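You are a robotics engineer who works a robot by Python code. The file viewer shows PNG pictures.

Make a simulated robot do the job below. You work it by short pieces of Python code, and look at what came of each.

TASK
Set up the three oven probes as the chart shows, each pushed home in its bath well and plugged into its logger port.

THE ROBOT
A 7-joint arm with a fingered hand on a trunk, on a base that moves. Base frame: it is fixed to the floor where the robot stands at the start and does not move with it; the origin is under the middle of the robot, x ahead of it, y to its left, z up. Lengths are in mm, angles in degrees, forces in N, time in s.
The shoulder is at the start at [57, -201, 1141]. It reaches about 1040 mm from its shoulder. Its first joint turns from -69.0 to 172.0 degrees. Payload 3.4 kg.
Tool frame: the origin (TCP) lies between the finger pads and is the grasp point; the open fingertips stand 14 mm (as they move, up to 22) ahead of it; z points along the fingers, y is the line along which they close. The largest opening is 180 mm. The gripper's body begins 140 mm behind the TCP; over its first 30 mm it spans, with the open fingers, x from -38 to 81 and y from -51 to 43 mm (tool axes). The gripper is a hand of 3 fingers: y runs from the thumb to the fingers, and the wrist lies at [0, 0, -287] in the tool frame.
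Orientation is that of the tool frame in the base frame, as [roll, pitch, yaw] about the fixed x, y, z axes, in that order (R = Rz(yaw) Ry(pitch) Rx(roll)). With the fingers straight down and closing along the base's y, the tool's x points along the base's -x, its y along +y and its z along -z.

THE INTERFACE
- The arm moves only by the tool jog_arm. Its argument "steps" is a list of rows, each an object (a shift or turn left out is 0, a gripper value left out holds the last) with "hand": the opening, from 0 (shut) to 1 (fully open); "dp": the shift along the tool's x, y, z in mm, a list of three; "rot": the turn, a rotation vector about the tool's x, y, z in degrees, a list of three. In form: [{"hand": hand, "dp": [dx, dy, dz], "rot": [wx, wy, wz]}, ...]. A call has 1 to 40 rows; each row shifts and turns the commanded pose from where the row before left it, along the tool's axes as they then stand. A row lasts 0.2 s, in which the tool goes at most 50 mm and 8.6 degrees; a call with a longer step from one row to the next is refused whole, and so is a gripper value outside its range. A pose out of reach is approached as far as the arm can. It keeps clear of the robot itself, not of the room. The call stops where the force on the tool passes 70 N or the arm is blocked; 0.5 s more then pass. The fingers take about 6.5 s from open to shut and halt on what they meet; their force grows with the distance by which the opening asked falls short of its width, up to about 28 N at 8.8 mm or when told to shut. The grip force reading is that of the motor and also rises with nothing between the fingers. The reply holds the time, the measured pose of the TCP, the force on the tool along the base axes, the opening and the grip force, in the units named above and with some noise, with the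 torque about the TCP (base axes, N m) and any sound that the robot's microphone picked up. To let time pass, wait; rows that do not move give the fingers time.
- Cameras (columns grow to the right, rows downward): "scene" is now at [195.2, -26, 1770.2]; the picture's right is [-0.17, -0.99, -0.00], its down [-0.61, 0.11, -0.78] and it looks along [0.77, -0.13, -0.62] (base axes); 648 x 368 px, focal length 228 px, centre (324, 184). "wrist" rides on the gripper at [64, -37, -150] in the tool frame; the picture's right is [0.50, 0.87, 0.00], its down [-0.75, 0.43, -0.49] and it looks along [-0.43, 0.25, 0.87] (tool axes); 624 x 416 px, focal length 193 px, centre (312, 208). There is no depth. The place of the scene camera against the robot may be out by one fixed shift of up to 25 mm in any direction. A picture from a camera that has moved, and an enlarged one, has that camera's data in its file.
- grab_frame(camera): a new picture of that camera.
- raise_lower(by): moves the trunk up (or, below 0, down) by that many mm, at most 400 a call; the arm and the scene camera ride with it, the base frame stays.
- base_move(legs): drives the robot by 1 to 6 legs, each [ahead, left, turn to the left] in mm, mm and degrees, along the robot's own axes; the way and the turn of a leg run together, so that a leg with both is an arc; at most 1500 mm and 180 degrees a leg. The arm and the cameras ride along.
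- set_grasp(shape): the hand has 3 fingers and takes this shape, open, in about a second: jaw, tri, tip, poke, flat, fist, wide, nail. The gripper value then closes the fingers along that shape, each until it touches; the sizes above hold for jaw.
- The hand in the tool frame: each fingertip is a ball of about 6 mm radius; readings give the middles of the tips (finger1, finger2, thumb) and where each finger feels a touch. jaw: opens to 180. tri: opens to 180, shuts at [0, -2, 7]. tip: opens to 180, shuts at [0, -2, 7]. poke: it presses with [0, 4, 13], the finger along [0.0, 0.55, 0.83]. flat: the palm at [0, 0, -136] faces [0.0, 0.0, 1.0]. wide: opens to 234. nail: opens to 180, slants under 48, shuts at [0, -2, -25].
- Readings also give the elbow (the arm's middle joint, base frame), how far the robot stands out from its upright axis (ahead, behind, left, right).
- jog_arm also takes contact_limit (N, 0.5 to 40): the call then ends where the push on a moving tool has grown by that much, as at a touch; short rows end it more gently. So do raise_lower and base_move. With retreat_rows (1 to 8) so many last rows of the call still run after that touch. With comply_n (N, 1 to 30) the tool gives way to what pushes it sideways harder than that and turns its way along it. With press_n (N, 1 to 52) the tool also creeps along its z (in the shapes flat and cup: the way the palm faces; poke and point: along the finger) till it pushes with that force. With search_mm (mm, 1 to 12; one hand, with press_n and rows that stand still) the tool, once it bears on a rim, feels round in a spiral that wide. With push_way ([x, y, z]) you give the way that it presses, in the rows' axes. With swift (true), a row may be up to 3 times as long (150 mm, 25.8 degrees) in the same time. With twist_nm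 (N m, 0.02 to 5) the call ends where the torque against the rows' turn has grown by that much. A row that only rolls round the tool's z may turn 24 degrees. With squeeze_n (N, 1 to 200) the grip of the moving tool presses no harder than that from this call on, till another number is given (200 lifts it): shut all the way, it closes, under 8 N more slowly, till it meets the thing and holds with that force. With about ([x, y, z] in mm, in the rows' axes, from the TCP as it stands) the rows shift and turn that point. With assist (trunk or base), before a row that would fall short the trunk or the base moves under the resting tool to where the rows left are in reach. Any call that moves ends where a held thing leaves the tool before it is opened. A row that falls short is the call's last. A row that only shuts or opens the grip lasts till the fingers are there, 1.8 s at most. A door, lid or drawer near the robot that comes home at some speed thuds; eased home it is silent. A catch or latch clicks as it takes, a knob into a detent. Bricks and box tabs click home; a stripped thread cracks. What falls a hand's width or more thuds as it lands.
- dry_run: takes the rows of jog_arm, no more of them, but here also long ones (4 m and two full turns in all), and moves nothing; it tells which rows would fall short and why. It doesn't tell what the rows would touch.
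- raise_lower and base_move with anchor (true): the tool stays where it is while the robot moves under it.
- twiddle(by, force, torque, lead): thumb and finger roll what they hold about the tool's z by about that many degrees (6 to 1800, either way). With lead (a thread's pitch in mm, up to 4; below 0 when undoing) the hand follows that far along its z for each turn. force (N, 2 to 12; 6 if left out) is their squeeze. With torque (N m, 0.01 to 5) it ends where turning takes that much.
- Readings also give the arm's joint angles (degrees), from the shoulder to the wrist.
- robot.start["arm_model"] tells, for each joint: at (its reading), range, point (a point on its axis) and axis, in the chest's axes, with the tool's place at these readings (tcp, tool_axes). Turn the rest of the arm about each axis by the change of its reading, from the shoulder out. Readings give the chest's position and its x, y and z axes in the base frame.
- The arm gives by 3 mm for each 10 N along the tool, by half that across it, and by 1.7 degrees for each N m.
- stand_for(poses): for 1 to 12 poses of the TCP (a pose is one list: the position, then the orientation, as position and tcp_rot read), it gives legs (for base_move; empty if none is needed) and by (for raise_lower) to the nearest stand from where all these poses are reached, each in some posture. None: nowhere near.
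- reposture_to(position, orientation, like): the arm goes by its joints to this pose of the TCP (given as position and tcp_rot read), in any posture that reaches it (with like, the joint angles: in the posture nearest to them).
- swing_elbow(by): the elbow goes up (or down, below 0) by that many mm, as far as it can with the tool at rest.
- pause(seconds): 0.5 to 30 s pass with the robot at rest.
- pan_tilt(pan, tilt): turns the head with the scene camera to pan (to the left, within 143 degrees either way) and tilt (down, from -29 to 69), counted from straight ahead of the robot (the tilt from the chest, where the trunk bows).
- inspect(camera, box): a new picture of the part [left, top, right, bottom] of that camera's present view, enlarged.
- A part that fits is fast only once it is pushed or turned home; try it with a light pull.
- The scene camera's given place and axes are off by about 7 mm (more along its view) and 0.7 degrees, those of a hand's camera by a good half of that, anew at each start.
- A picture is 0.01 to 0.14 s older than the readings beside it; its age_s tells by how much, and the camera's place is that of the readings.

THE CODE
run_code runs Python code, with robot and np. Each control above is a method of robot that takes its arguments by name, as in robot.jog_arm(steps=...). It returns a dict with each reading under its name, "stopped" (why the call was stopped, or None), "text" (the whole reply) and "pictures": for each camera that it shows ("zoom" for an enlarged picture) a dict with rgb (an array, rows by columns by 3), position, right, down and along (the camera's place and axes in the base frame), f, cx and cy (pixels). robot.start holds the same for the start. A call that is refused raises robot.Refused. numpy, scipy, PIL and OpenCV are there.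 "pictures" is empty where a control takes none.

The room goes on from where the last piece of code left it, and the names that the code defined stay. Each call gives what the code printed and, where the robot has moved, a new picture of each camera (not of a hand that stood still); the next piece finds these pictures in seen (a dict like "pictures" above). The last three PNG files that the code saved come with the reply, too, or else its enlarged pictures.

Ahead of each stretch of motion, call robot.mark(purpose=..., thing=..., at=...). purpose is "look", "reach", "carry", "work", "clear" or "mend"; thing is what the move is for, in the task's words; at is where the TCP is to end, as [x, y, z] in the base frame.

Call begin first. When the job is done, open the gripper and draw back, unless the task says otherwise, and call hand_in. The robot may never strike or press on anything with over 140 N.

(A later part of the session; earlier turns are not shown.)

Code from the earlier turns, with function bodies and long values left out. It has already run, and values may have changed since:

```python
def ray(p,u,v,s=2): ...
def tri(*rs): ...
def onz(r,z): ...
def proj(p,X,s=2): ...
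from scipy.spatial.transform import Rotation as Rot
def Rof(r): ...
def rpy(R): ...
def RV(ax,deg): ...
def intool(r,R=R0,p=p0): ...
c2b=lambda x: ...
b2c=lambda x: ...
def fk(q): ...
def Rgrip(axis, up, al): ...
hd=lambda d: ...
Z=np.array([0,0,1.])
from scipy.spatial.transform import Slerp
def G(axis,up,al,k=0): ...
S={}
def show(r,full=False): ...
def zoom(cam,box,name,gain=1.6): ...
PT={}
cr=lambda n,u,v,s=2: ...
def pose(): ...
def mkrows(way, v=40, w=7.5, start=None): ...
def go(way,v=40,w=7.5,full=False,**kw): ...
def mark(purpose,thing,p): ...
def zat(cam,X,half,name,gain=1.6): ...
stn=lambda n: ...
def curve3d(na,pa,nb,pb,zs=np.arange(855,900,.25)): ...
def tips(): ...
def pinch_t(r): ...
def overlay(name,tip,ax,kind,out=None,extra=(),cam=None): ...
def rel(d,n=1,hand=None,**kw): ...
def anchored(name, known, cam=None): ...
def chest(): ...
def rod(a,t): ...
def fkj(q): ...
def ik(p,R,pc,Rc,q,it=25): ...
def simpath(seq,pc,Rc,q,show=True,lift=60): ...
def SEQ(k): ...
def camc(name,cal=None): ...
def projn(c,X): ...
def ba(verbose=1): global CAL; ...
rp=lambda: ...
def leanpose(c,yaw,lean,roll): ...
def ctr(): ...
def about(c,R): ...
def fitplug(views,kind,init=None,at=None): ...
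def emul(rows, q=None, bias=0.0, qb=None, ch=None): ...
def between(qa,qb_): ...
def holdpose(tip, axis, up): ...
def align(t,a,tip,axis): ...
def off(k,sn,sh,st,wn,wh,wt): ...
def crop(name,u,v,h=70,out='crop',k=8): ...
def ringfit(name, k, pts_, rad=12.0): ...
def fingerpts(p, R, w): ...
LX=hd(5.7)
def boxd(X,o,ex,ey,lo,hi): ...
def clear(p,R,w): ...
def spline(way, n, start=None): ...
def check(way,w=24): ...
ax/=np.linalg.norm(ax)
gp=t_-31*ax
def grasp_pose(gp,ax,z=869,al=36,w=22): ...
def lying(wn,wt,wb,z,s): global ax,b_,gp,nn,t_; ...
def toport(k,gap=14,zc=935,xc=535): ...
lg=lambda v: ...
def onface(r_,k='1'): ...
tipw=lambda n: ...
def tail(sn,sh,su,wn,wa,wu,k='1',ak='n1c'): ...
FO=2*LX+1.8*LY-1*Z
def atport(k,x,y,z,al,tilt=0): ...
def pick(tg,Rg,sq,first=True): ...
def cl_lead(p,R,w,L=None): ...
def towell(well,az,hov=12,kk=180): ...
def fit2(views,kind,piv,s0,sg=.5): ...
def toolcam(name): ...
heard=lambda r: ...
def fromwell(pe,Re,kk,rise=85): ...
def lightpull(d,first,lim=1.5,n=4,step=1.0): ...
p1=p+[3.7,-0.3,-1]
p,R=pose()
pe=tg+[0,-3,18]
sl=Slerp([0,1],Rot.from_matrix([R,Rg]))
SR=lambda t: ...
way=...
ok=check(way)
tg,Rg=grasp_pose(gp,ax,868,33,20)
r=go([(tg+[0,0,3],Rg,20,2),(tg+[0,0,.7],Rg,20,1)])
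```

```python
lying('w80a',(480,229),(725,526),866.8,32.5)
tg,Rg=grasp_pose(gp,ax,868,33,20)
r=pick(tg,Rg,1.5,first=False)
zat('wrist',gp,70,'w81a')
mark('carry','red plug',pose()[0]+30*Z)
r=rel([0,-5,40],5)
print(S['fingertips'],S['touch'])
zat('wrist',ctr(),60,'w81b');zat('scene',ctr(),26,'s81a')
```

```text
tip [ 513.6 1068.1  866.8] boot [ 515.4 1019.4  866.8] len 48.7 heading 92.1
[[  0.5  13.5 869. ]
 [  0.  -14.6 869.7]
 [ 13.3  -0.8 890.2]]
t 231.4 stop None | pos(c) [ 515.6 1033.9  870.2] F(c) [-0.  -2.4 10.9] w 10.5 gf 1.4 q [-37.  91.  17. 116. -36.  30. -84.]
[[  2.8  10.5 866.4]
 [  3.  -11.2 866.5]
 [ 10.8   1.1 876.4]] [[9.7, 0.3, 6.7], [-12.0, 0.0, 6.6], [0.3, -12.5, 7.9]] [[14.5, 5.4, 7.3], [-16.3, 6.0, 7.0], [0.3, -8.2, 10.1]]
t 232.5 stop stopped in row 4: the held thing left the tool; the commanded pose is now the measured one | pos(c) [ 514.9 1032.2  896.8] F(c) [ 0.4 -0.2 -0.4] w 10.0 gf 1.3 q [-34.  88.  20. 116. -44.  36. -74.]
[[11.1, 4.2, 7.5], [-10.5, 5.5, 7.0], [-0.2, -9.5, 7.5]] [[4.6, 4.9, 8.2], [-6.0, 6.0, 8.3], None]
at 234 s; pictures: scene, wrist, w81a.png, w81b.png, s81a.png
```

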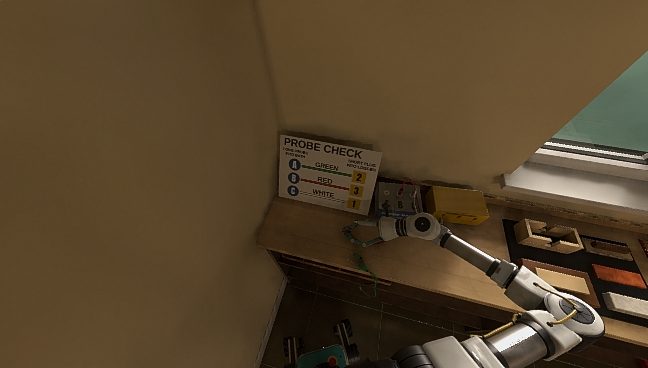

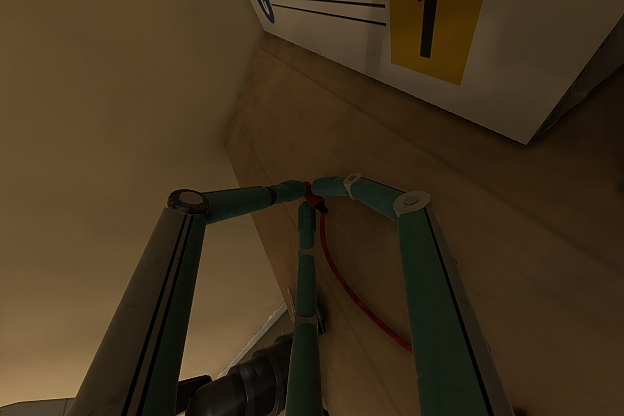

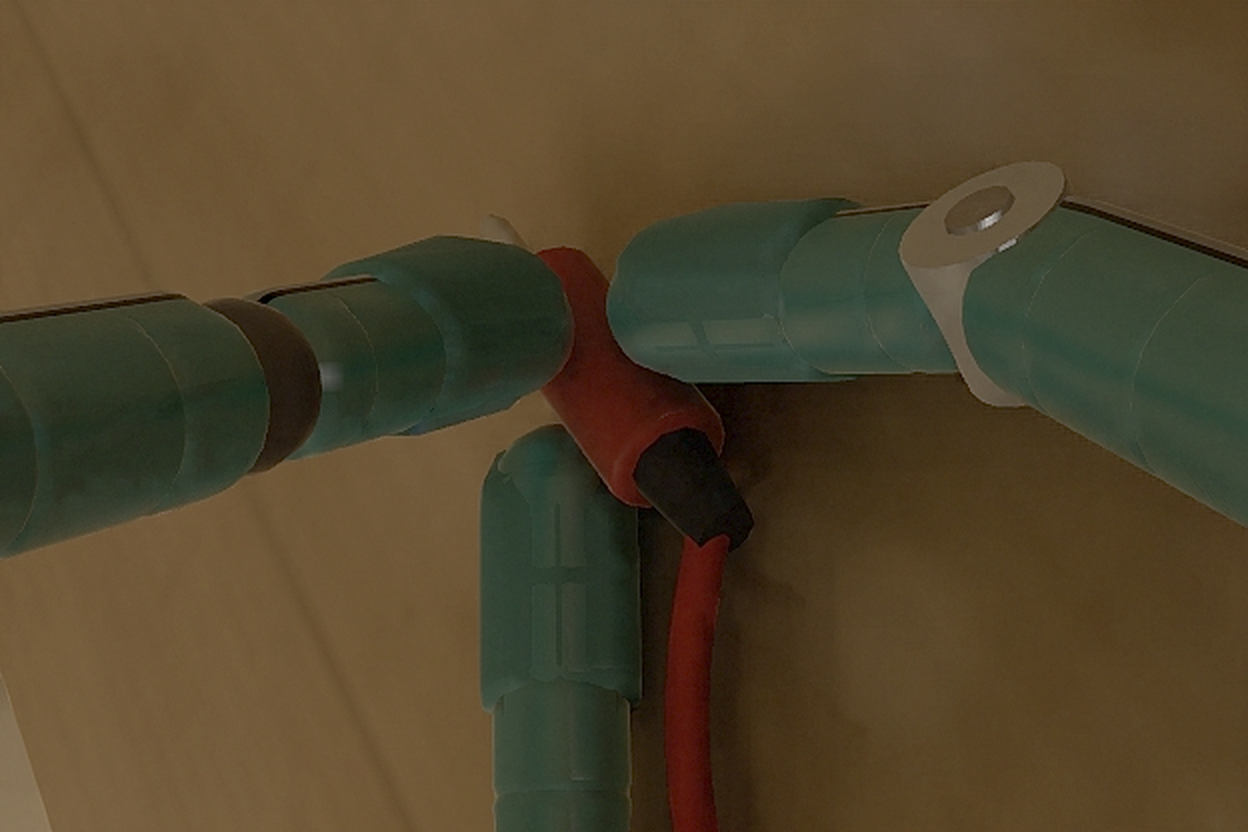

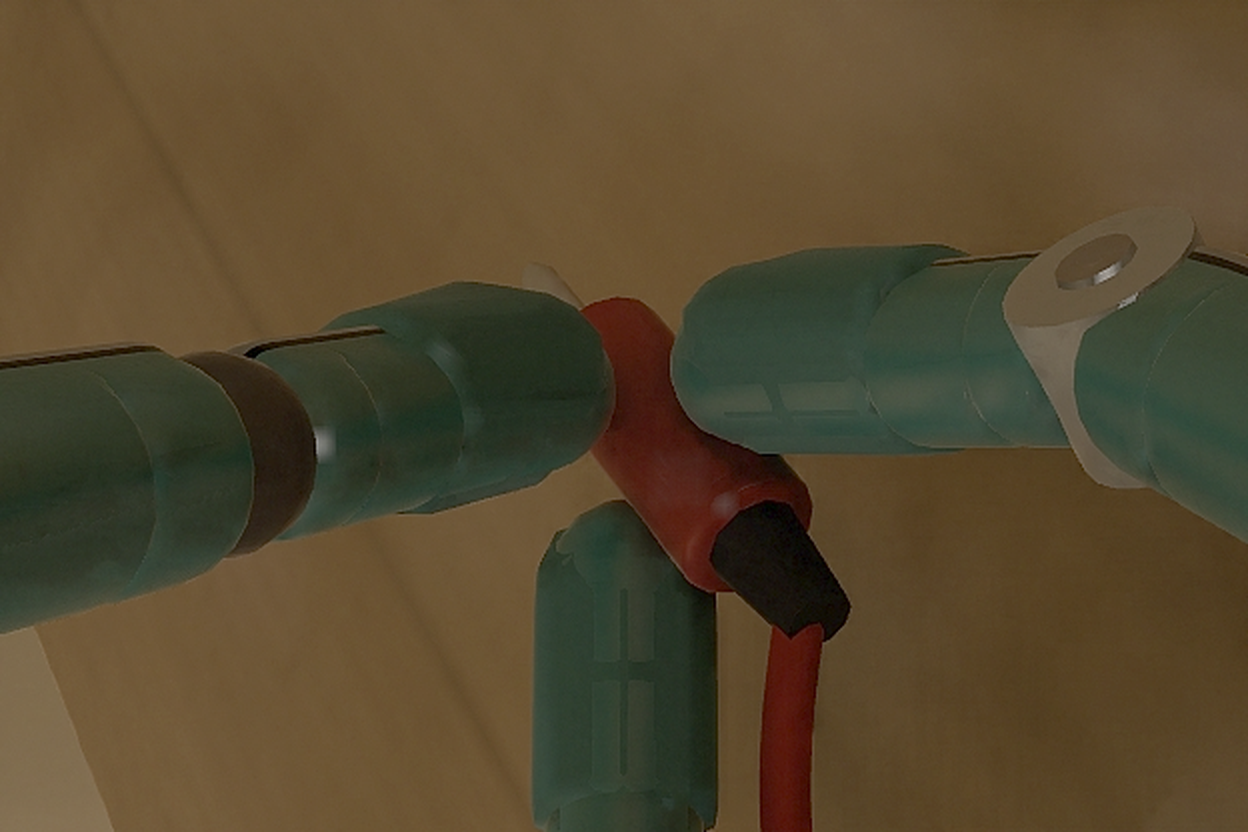

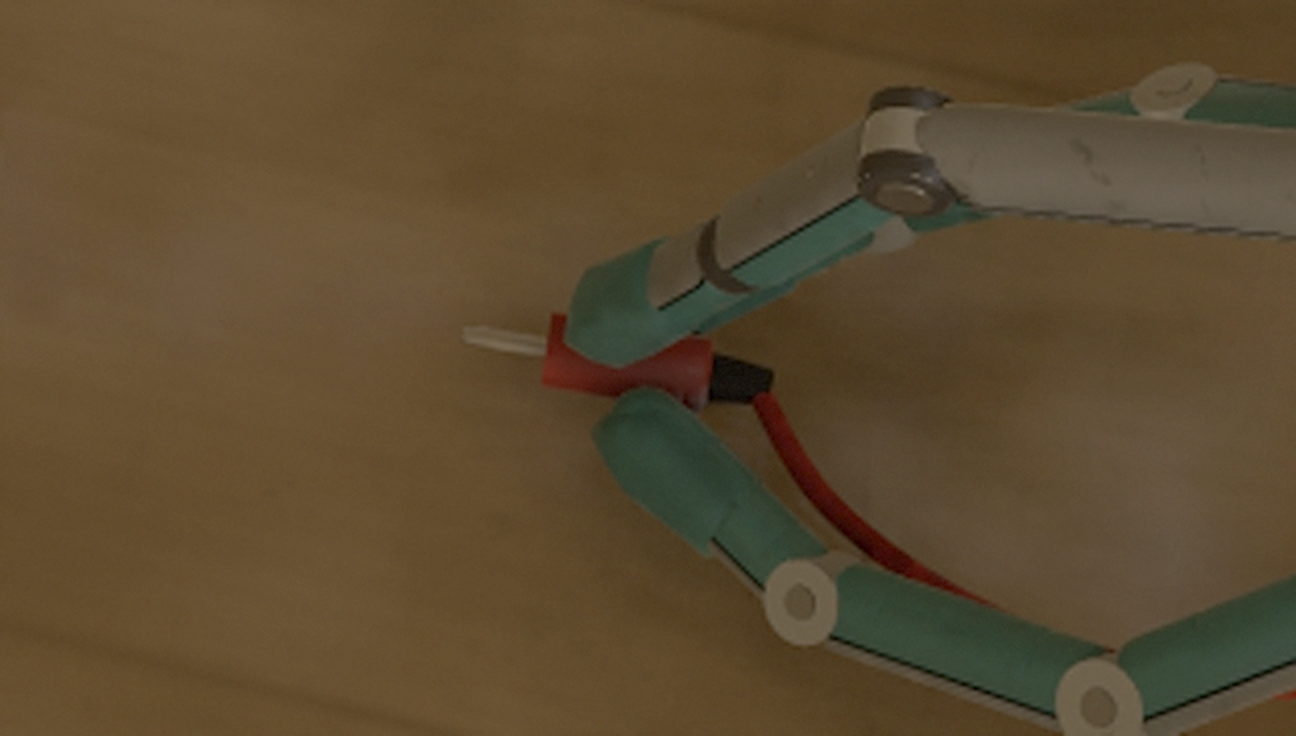

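```python
t_,a_=fitplug([(camc('s81a'),{0:(461,334),'b':(771,385)}),(camc('w81b'),{0:(528,265),'b':(816,613)})],'S')
t_,a_=fit2([(camc('w81b'),{0:(528,265),'b':(816,613)})],'S',[0,4.8,7.3],31)
zoom('scene',[330,170,510,272],'s81b')
way=toport('3',gap=12,zc=940,xc=520);check(way,12)
print([float(cl_lead(w[0],w[1],12)) for w in way])
```

```text
tip [ 512.8 1065.5  887.3] axis [-0.062, 0.998, -0.013] | tool: tip [ -1.1 -10.2  33.2] alpha 32.4 side -1.7 s 31.0 at [-0.2  6.4  7. ] res 5.5
tip [ 512.3 1065.   887.2] axis [-0.063, 0.998, -0.016] tool tip [-1.6 -9.9 32.8] alpha 32.2 side -1.8 piv [-0.6  6.6  6.5] res 3.6
22 rows {'chart': 69.1, 'bath': 39.7, 'logger': 24.8, 'top': 22.7} (array([ -52.,   37.,   74.,  116., -109.,   45.,   -3.]), 194, array([ 24., 490., 982.]), np.float64(0.0)) every row is in reach
[123.7, 115.7, 107.8, 98.0, 87.6, 81.3, 80.4, 81.1, 78.7, 77.1, 73.3, 74.7, 81.5, 91.8, 107.5, 125.0, 140.3, 152.7, 160.9, 163.1, 162.5, 157.3]
at 237 s; pictures: scene, wrist, s81b.png
```

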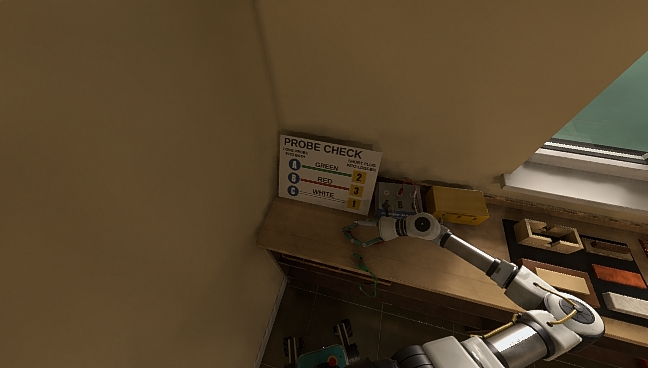

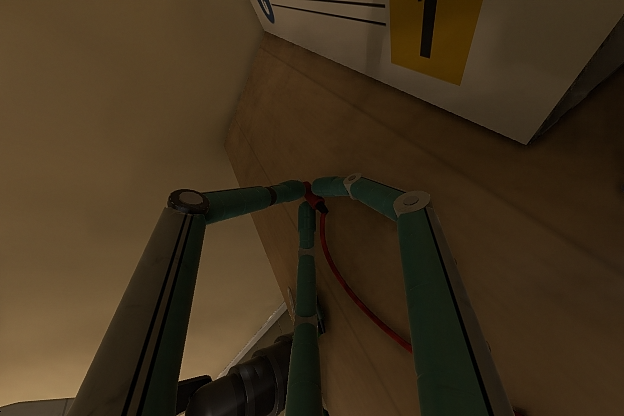

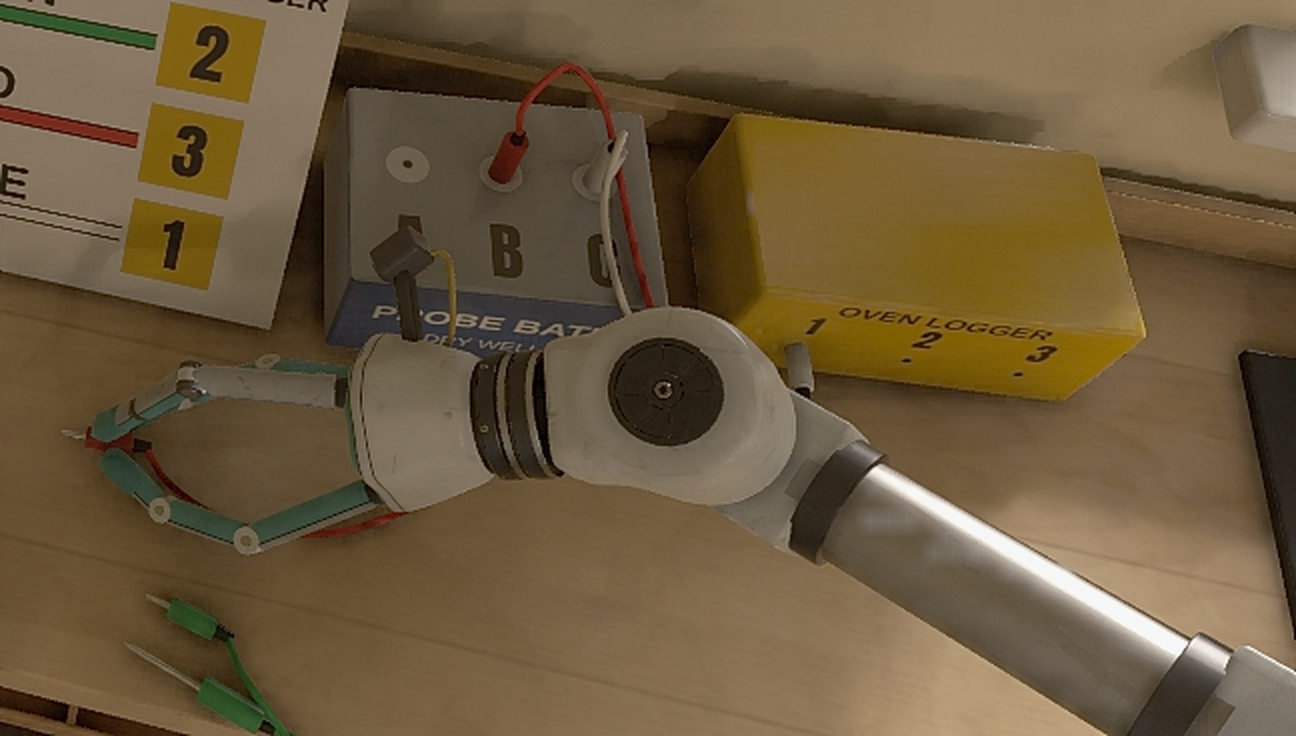

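```python
mark('carry','red plug to logger port 3',way[-1][0])
r=go(way+[way[-1]],v=49,w=8.55)
print(S['fingertips'],S['touch'],heard(r),b2c(S['elbow']))
zat('wrist',PT['3']-25*LX,55,'w82a');zat('scene',PT['3']-20*LX,20,'s82a');zoom('scene',[370,180,510,260],'s82b')
```

```text
t 242.3 stop None | pos(c) [627.5 548.9 898.7] F(c) [-0.9 -0.3  0.4] w 10.0 gf 1.8 q [ -43.   36.   73.  115. -112.   52.   -7.]
[[11.1, 4.2, 7.5], [-10.5, 5.5, 7.0], [-0.3, -9.0, 6.2]] [[4.9, 4.6, 7.8], [-6.3, 5.7, 7.9], None] [] [ 42.7 508.3 944.2]
at 244 s; pictures: scene, wrist, w82a.png, s82a.png, s82b.png
```

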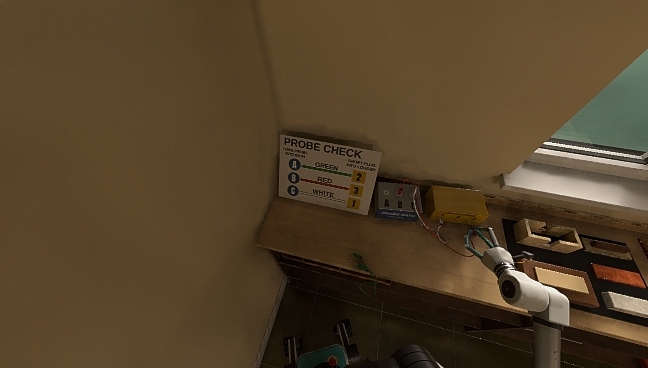

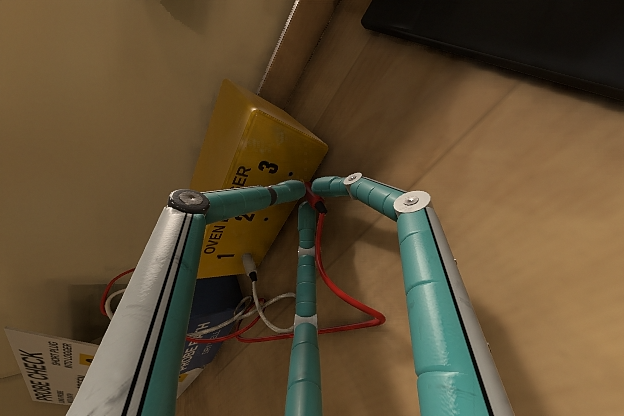

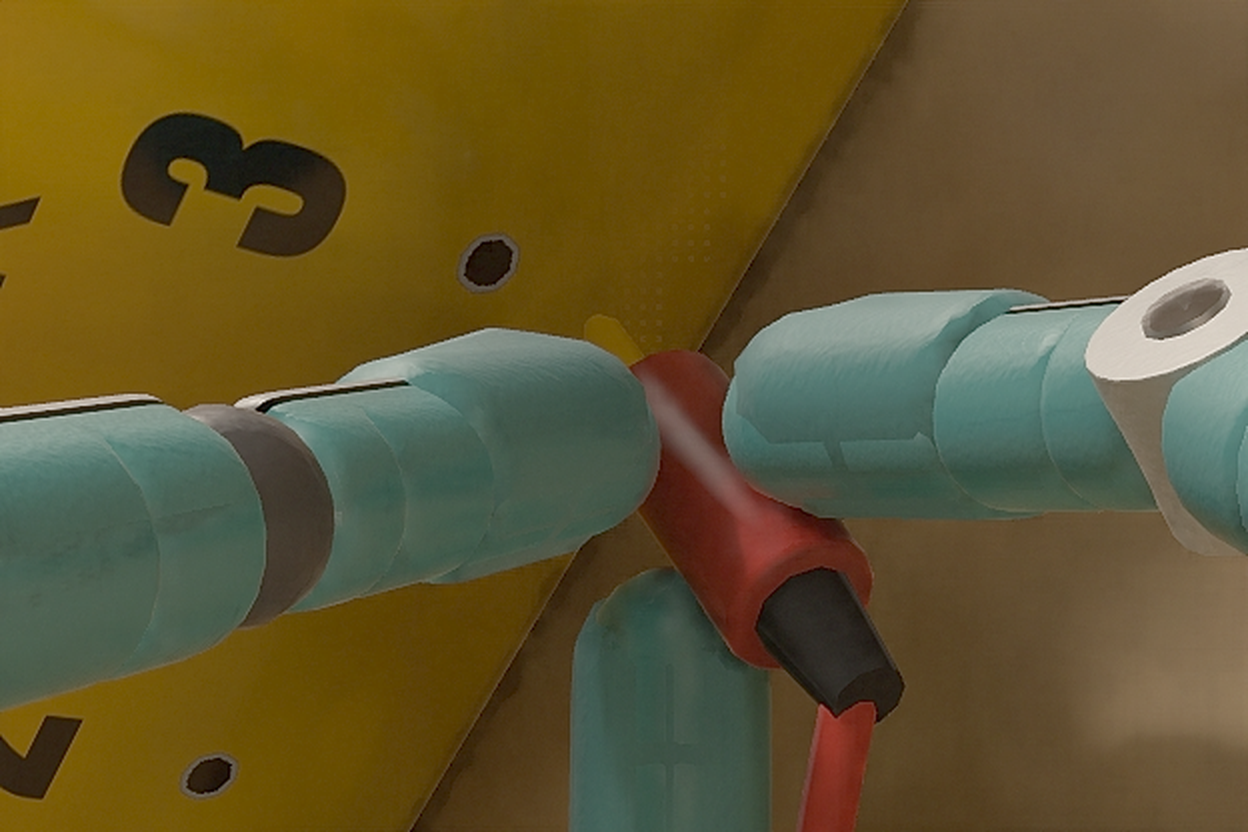

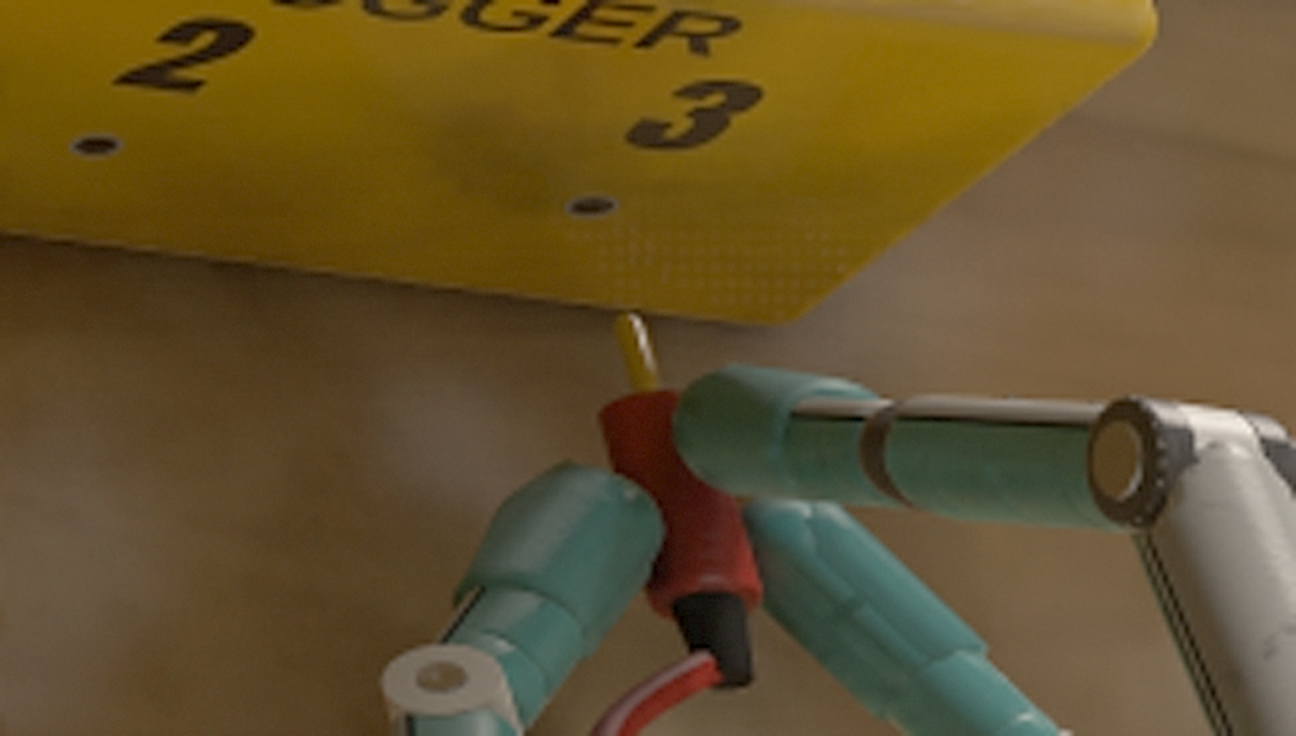

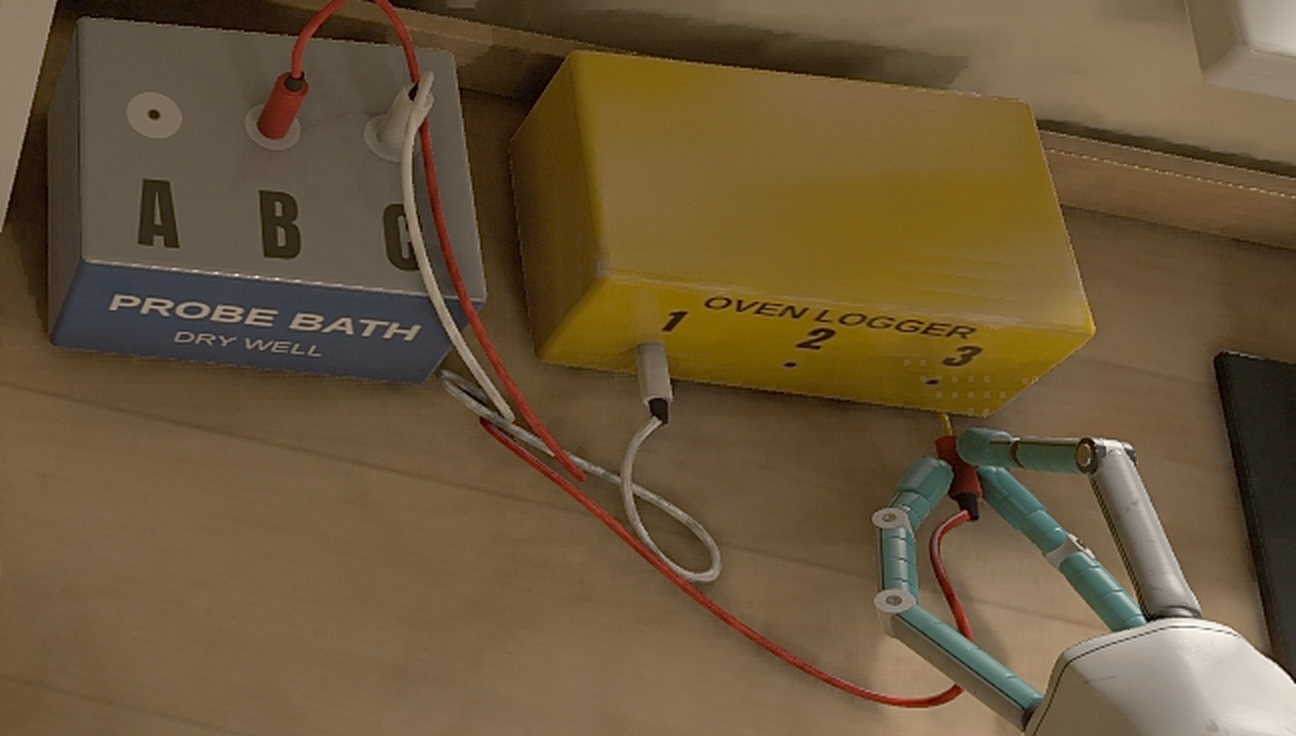

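```python
def live(k,sn,sh,wn,wh):
    x,e=tri(ray(camc(sn),*sh),ray(camc(wn),*wh));PT['L']=x;print('port live',lg(x-PT[k]),e)
    return anchored(sn,{'L':sh}),anchored(wn,{'L':wh}),x
cs,cw,x=live('3','s82a',(592,205),'w82a',(489,263))
t_,a_=fitplug([(cs,{0:(626,313),'b':(725,671)}),(cw,{0:(590,318),'b':(868,692)})],'S')
print(lg(t_-x),lg(a_)*57.3)
```

```text
port live [ 2.6  1.5 -1.4] [0.0, 0.0]
tip [662.1 552.6 886.5] axis [0.995, 0.085, -0.054] | tool: tip [-1.4 -8.2 35.9] alpha 29.0 side -0.8 s 33.1 at [-1.   7.9  7. ] res 1.6
[-12.8  -2.9  -2.7] [57.2 -0.8 -3.1]
at 244 s; pictures: none, as the robot has not moved
```

```python
pe,Re=align(t_,a_,x-2.5*LX,LX)
mark('carry','red plug to logger port 3',pe)
r=go([(pe,Re,None,3),(pe,Re,None,1)])
zat('wrist',PT['3']-20*LX,45,'w83a');zat('scene',PT['3']-15*LX,16,'s83a')
```

```text
t 246.1 stop None | pos(c) [636.8 551.8 898.2] F(c) [-0.3  0.4 -0.1] w 10.0 gf 1.3 q [ -41.   35.   71.  114. -112.   48.   -9.]
at 248 s; pictures: scene, wrist, w83a.png, s83a.png
```

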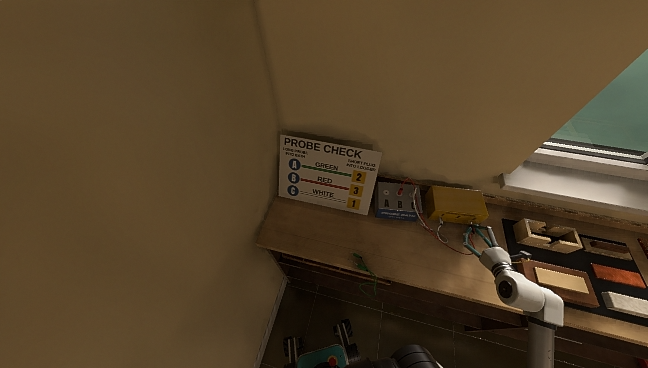

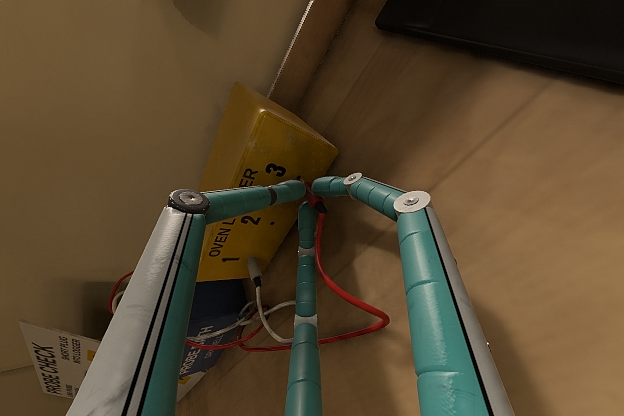

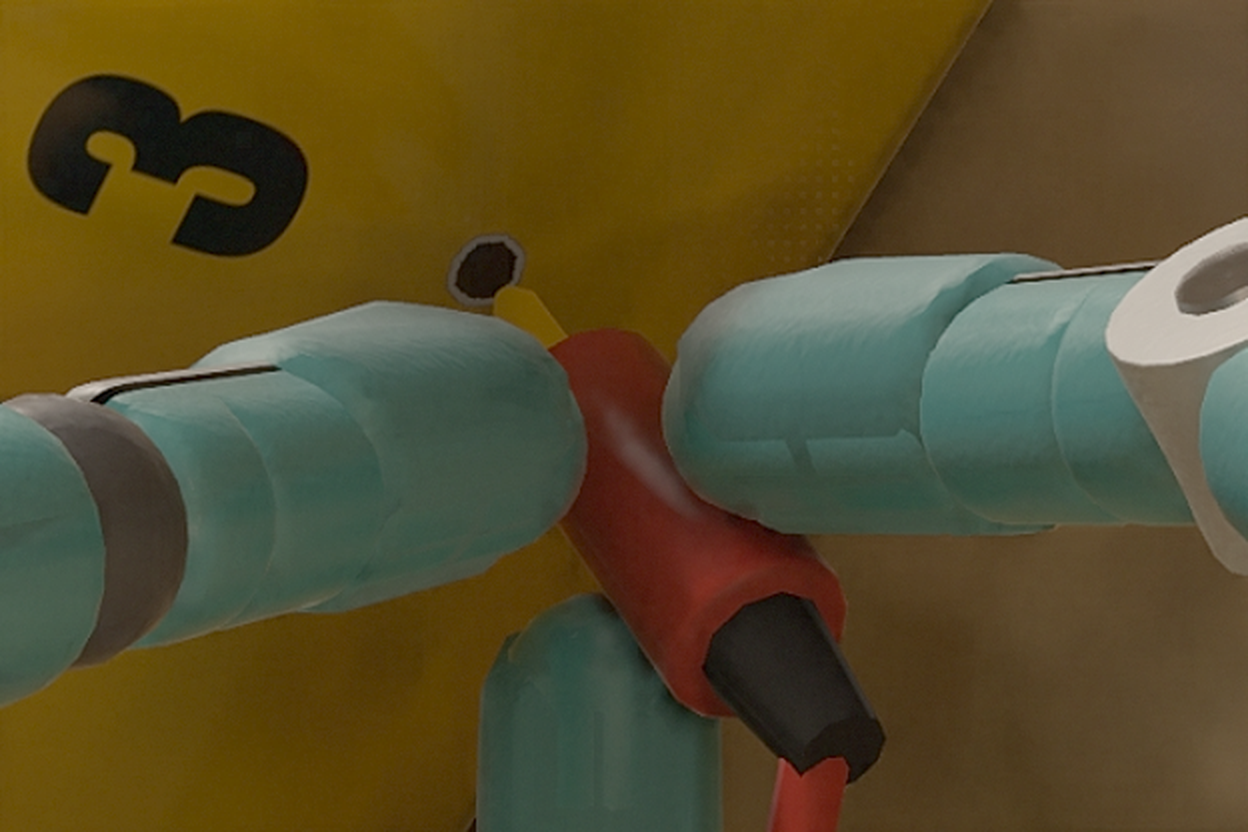

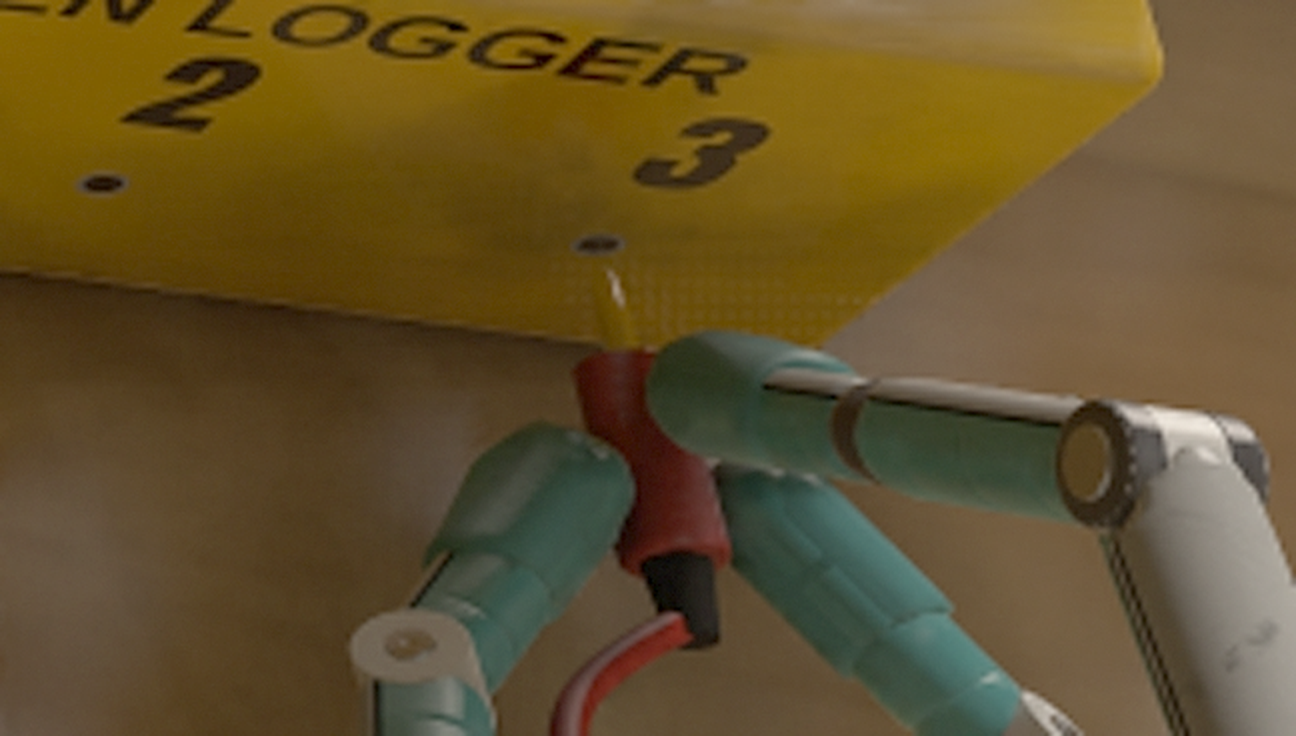

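```python
cs,cw,x=live('3','s83a',(599,244),'w83a',(486,271))
t_,a_=fitplug([(cs,{0:(602,268),'b':(693,631)}),(cw,{0:(503,292),'b':(841,748)})],'S')
print(lg(t_-x),lg(a_)*57.3)
print(lg(off('3','s83a',(599,244),(602,268),'w83a',(486,271),(503,292))))
```

```text
port live [ 2.   1.9 -0.8] [0.2, 0.2]
tip [671.3 556.9 889.6] axis [0.995, 0.097, -0.011] | tool: tip [-2.5 -9.3 34.7] alpha 28.3 side -1.2 s 31.4 at [-1.9  5.6  7. ] res 1.2
[-2.7  0.  -0.3] [57.3 -0.1 -0.6]
offset [-3.  -0.3 -0.1] [0.2, 0.2]
[-3.   0.1 -0.1]
at 248 s; pictures: none, as the robot has not moved
```

```python
mark('work','red plug into logger port 3',pose()[0]+8.5*LX)
r=rel(8.5*LX+0.2*Z,4,still=2)
print(S['fingertips'],S['touch'],heard(r),lg(b2c(r['mean force'])))
zat('wrist',PT['3']-20*LX,45,'w84a');zat('scene',PT['3']-15*LX,16,'s84a')
```

```text
t 249.2 stop None | pos(c) [643.7 552.6 900.4] F(c) [-1.9 -0.8 -0.1] w 10.1 gf 1.3 q [ -41.   36.   70.  113. -112.   48.   -8.]
[[9.9, 5.4, 7.4], [-10.5, 5.5, 7.0], [-0.3, -9.0, 6.2]] [[5.2, 4.6, 8.2], [-7.3, 5.4, 7.5], None] [] [-1.5  0.1 -0.5]
at 251 s; pictures: scene, wrist, w84a.png, s84a.png
```

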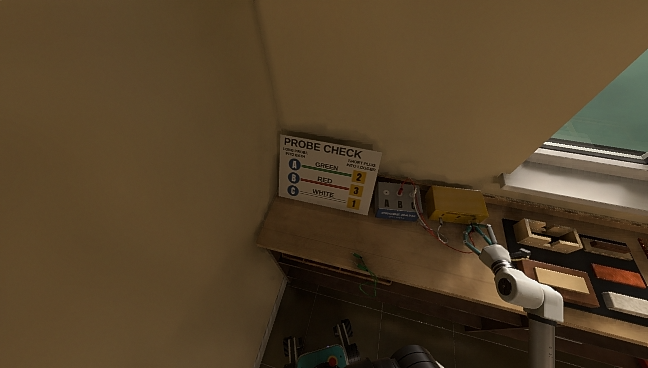

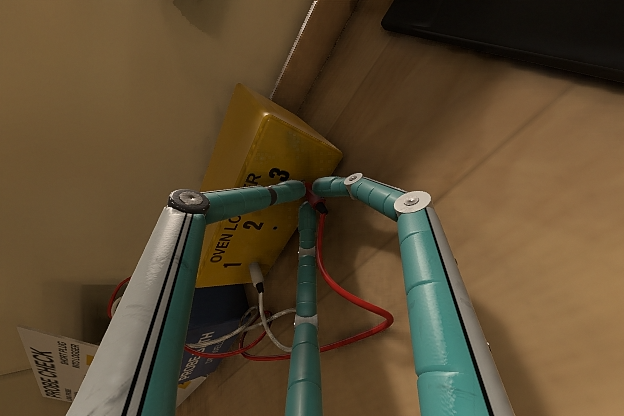

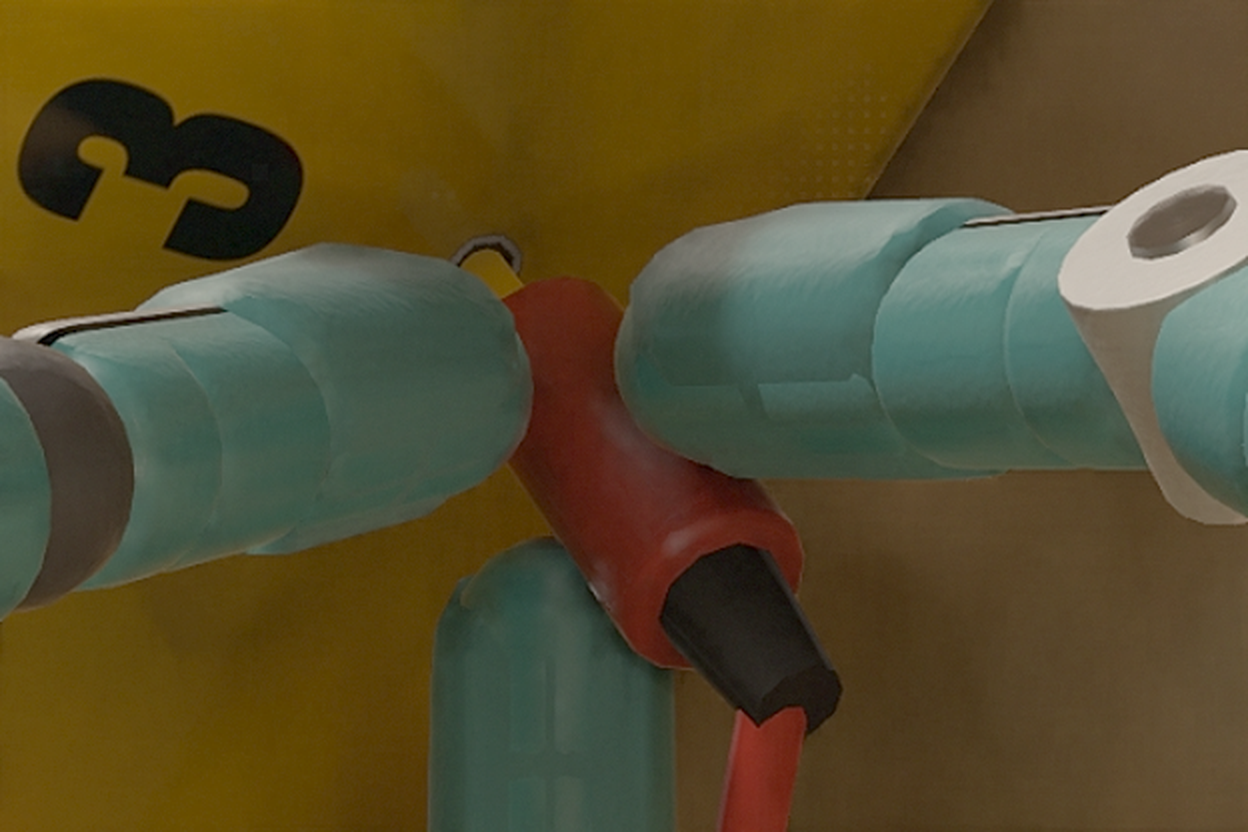

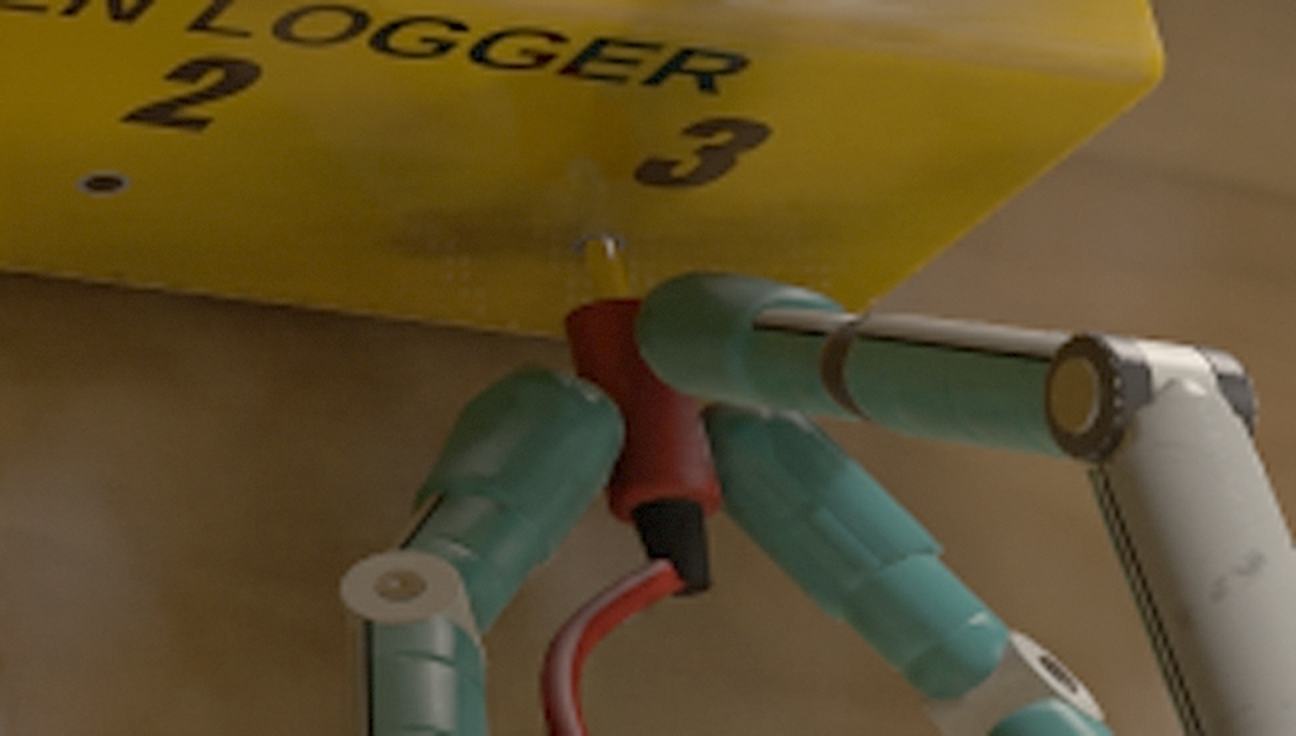

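```python
cs,cw,x=live('3','s84a',(599,244),'w84a',(485,271))
b=tri(ray(cs,682,580),ray(cw,799,700));print(lg(b[0]-x),b[1],lg(ctr()-x))
p,R=pose()
pe,Re=atport('3',-29.5,-0.3,-2.5,14)
way=[(p-0.5*LX,R,22,2),(pe,Re,22,3)]
check(way)
if lg(b[0]-x)[0]>-46.8:
    mark('reach','red plug (firm hold to push it home)',pe)
    r=go(way+[(pe,Re,22,1)]);print(heard(r),lg(ctr()-PT['3']-FO))
    zat('wrist',PT['3']-20*LX,50,'w85a');zat('scene',PT['3']-15*LX,16,'s85a')
```

```text
port live [ 1.7  2.1 -0.9] [0.4, 0.4]
[-45.9   0.2   0.7] [0.4, 0.4] [-24.2  -1.9   7.3]
5 rows {'chart': 368.6, 'bath': 167.3, 'logger': 6.3, 'top': 7.0} (array([-37.,  25.,  62., 110., -96.,  28., -35.]), 105, array([ 10., 559., 885.]), np.float64(0.0)) every row is in reach
t 255.6 stop None | pos(c) [638.5 555.6 887.8] F(c) [-0.8 -0.3  0.2] w 21.4 gf 0.0 q [-36.  24.  62. 110. -96.  29. -35.]
[] [-28.6   2.2  -3.5]
at 256 s; pictures: scene, wrist, w85a.png, s85a.png
```

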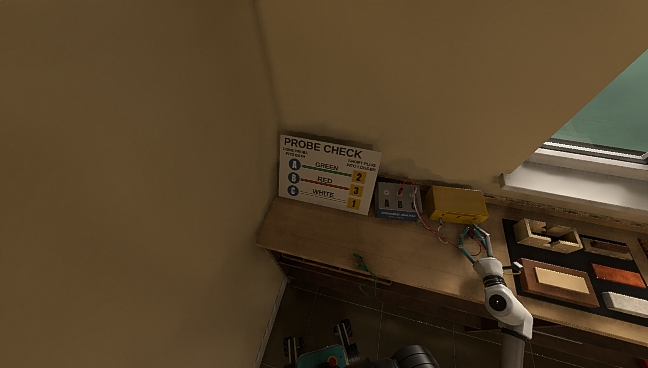

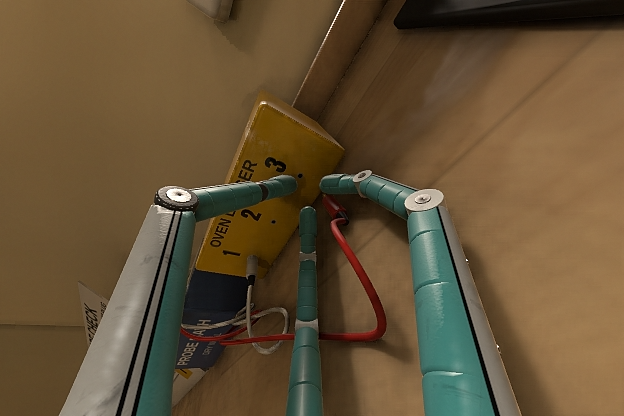

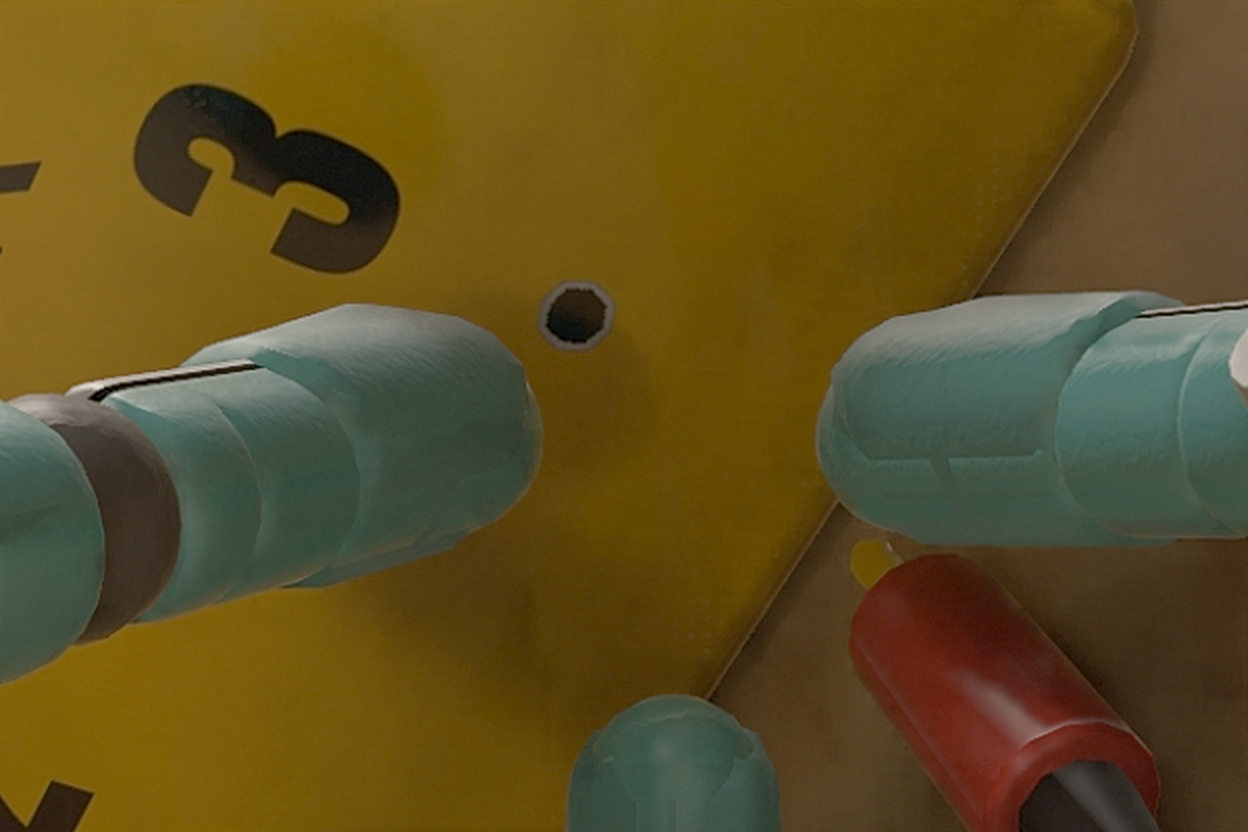

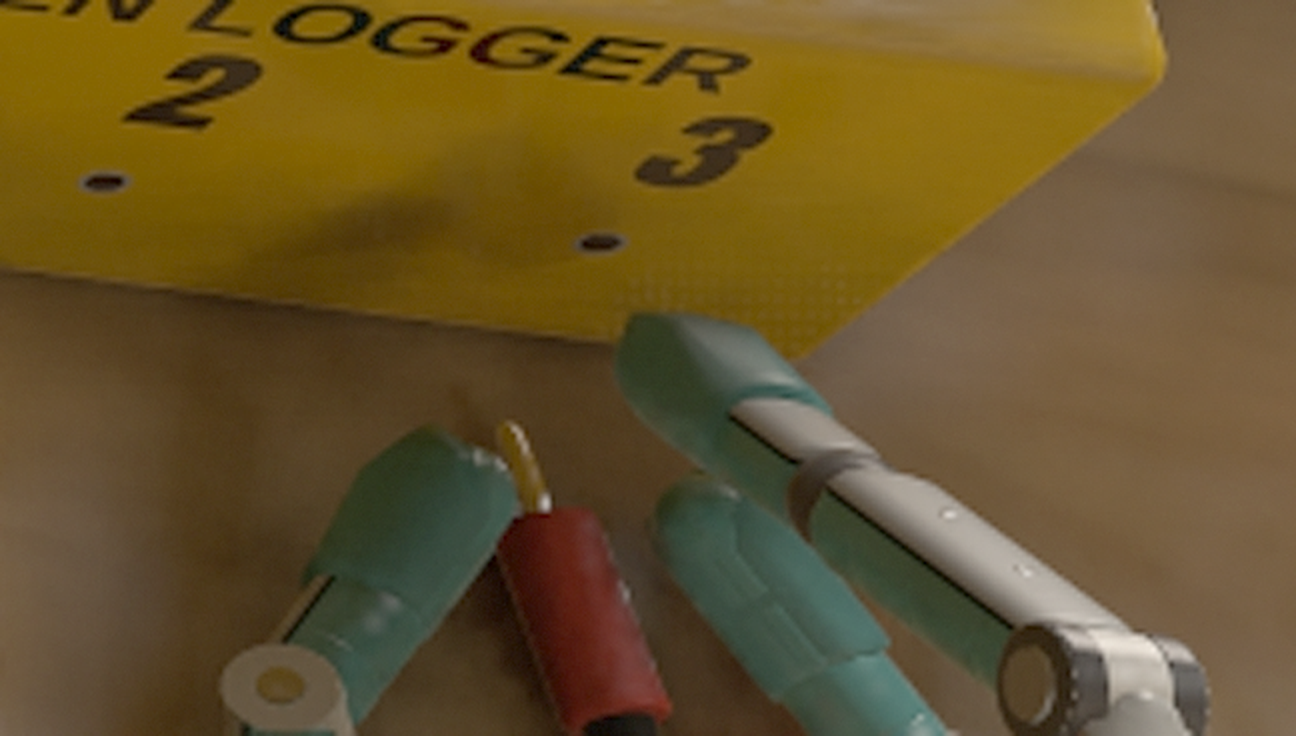

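```python
zat('wrist',[630,555,867],70,'w86a');zat('scene',[620,555,867],24,'s86a')
```

```text
at 256 s; pictures: w86a.png, s86a.png
```

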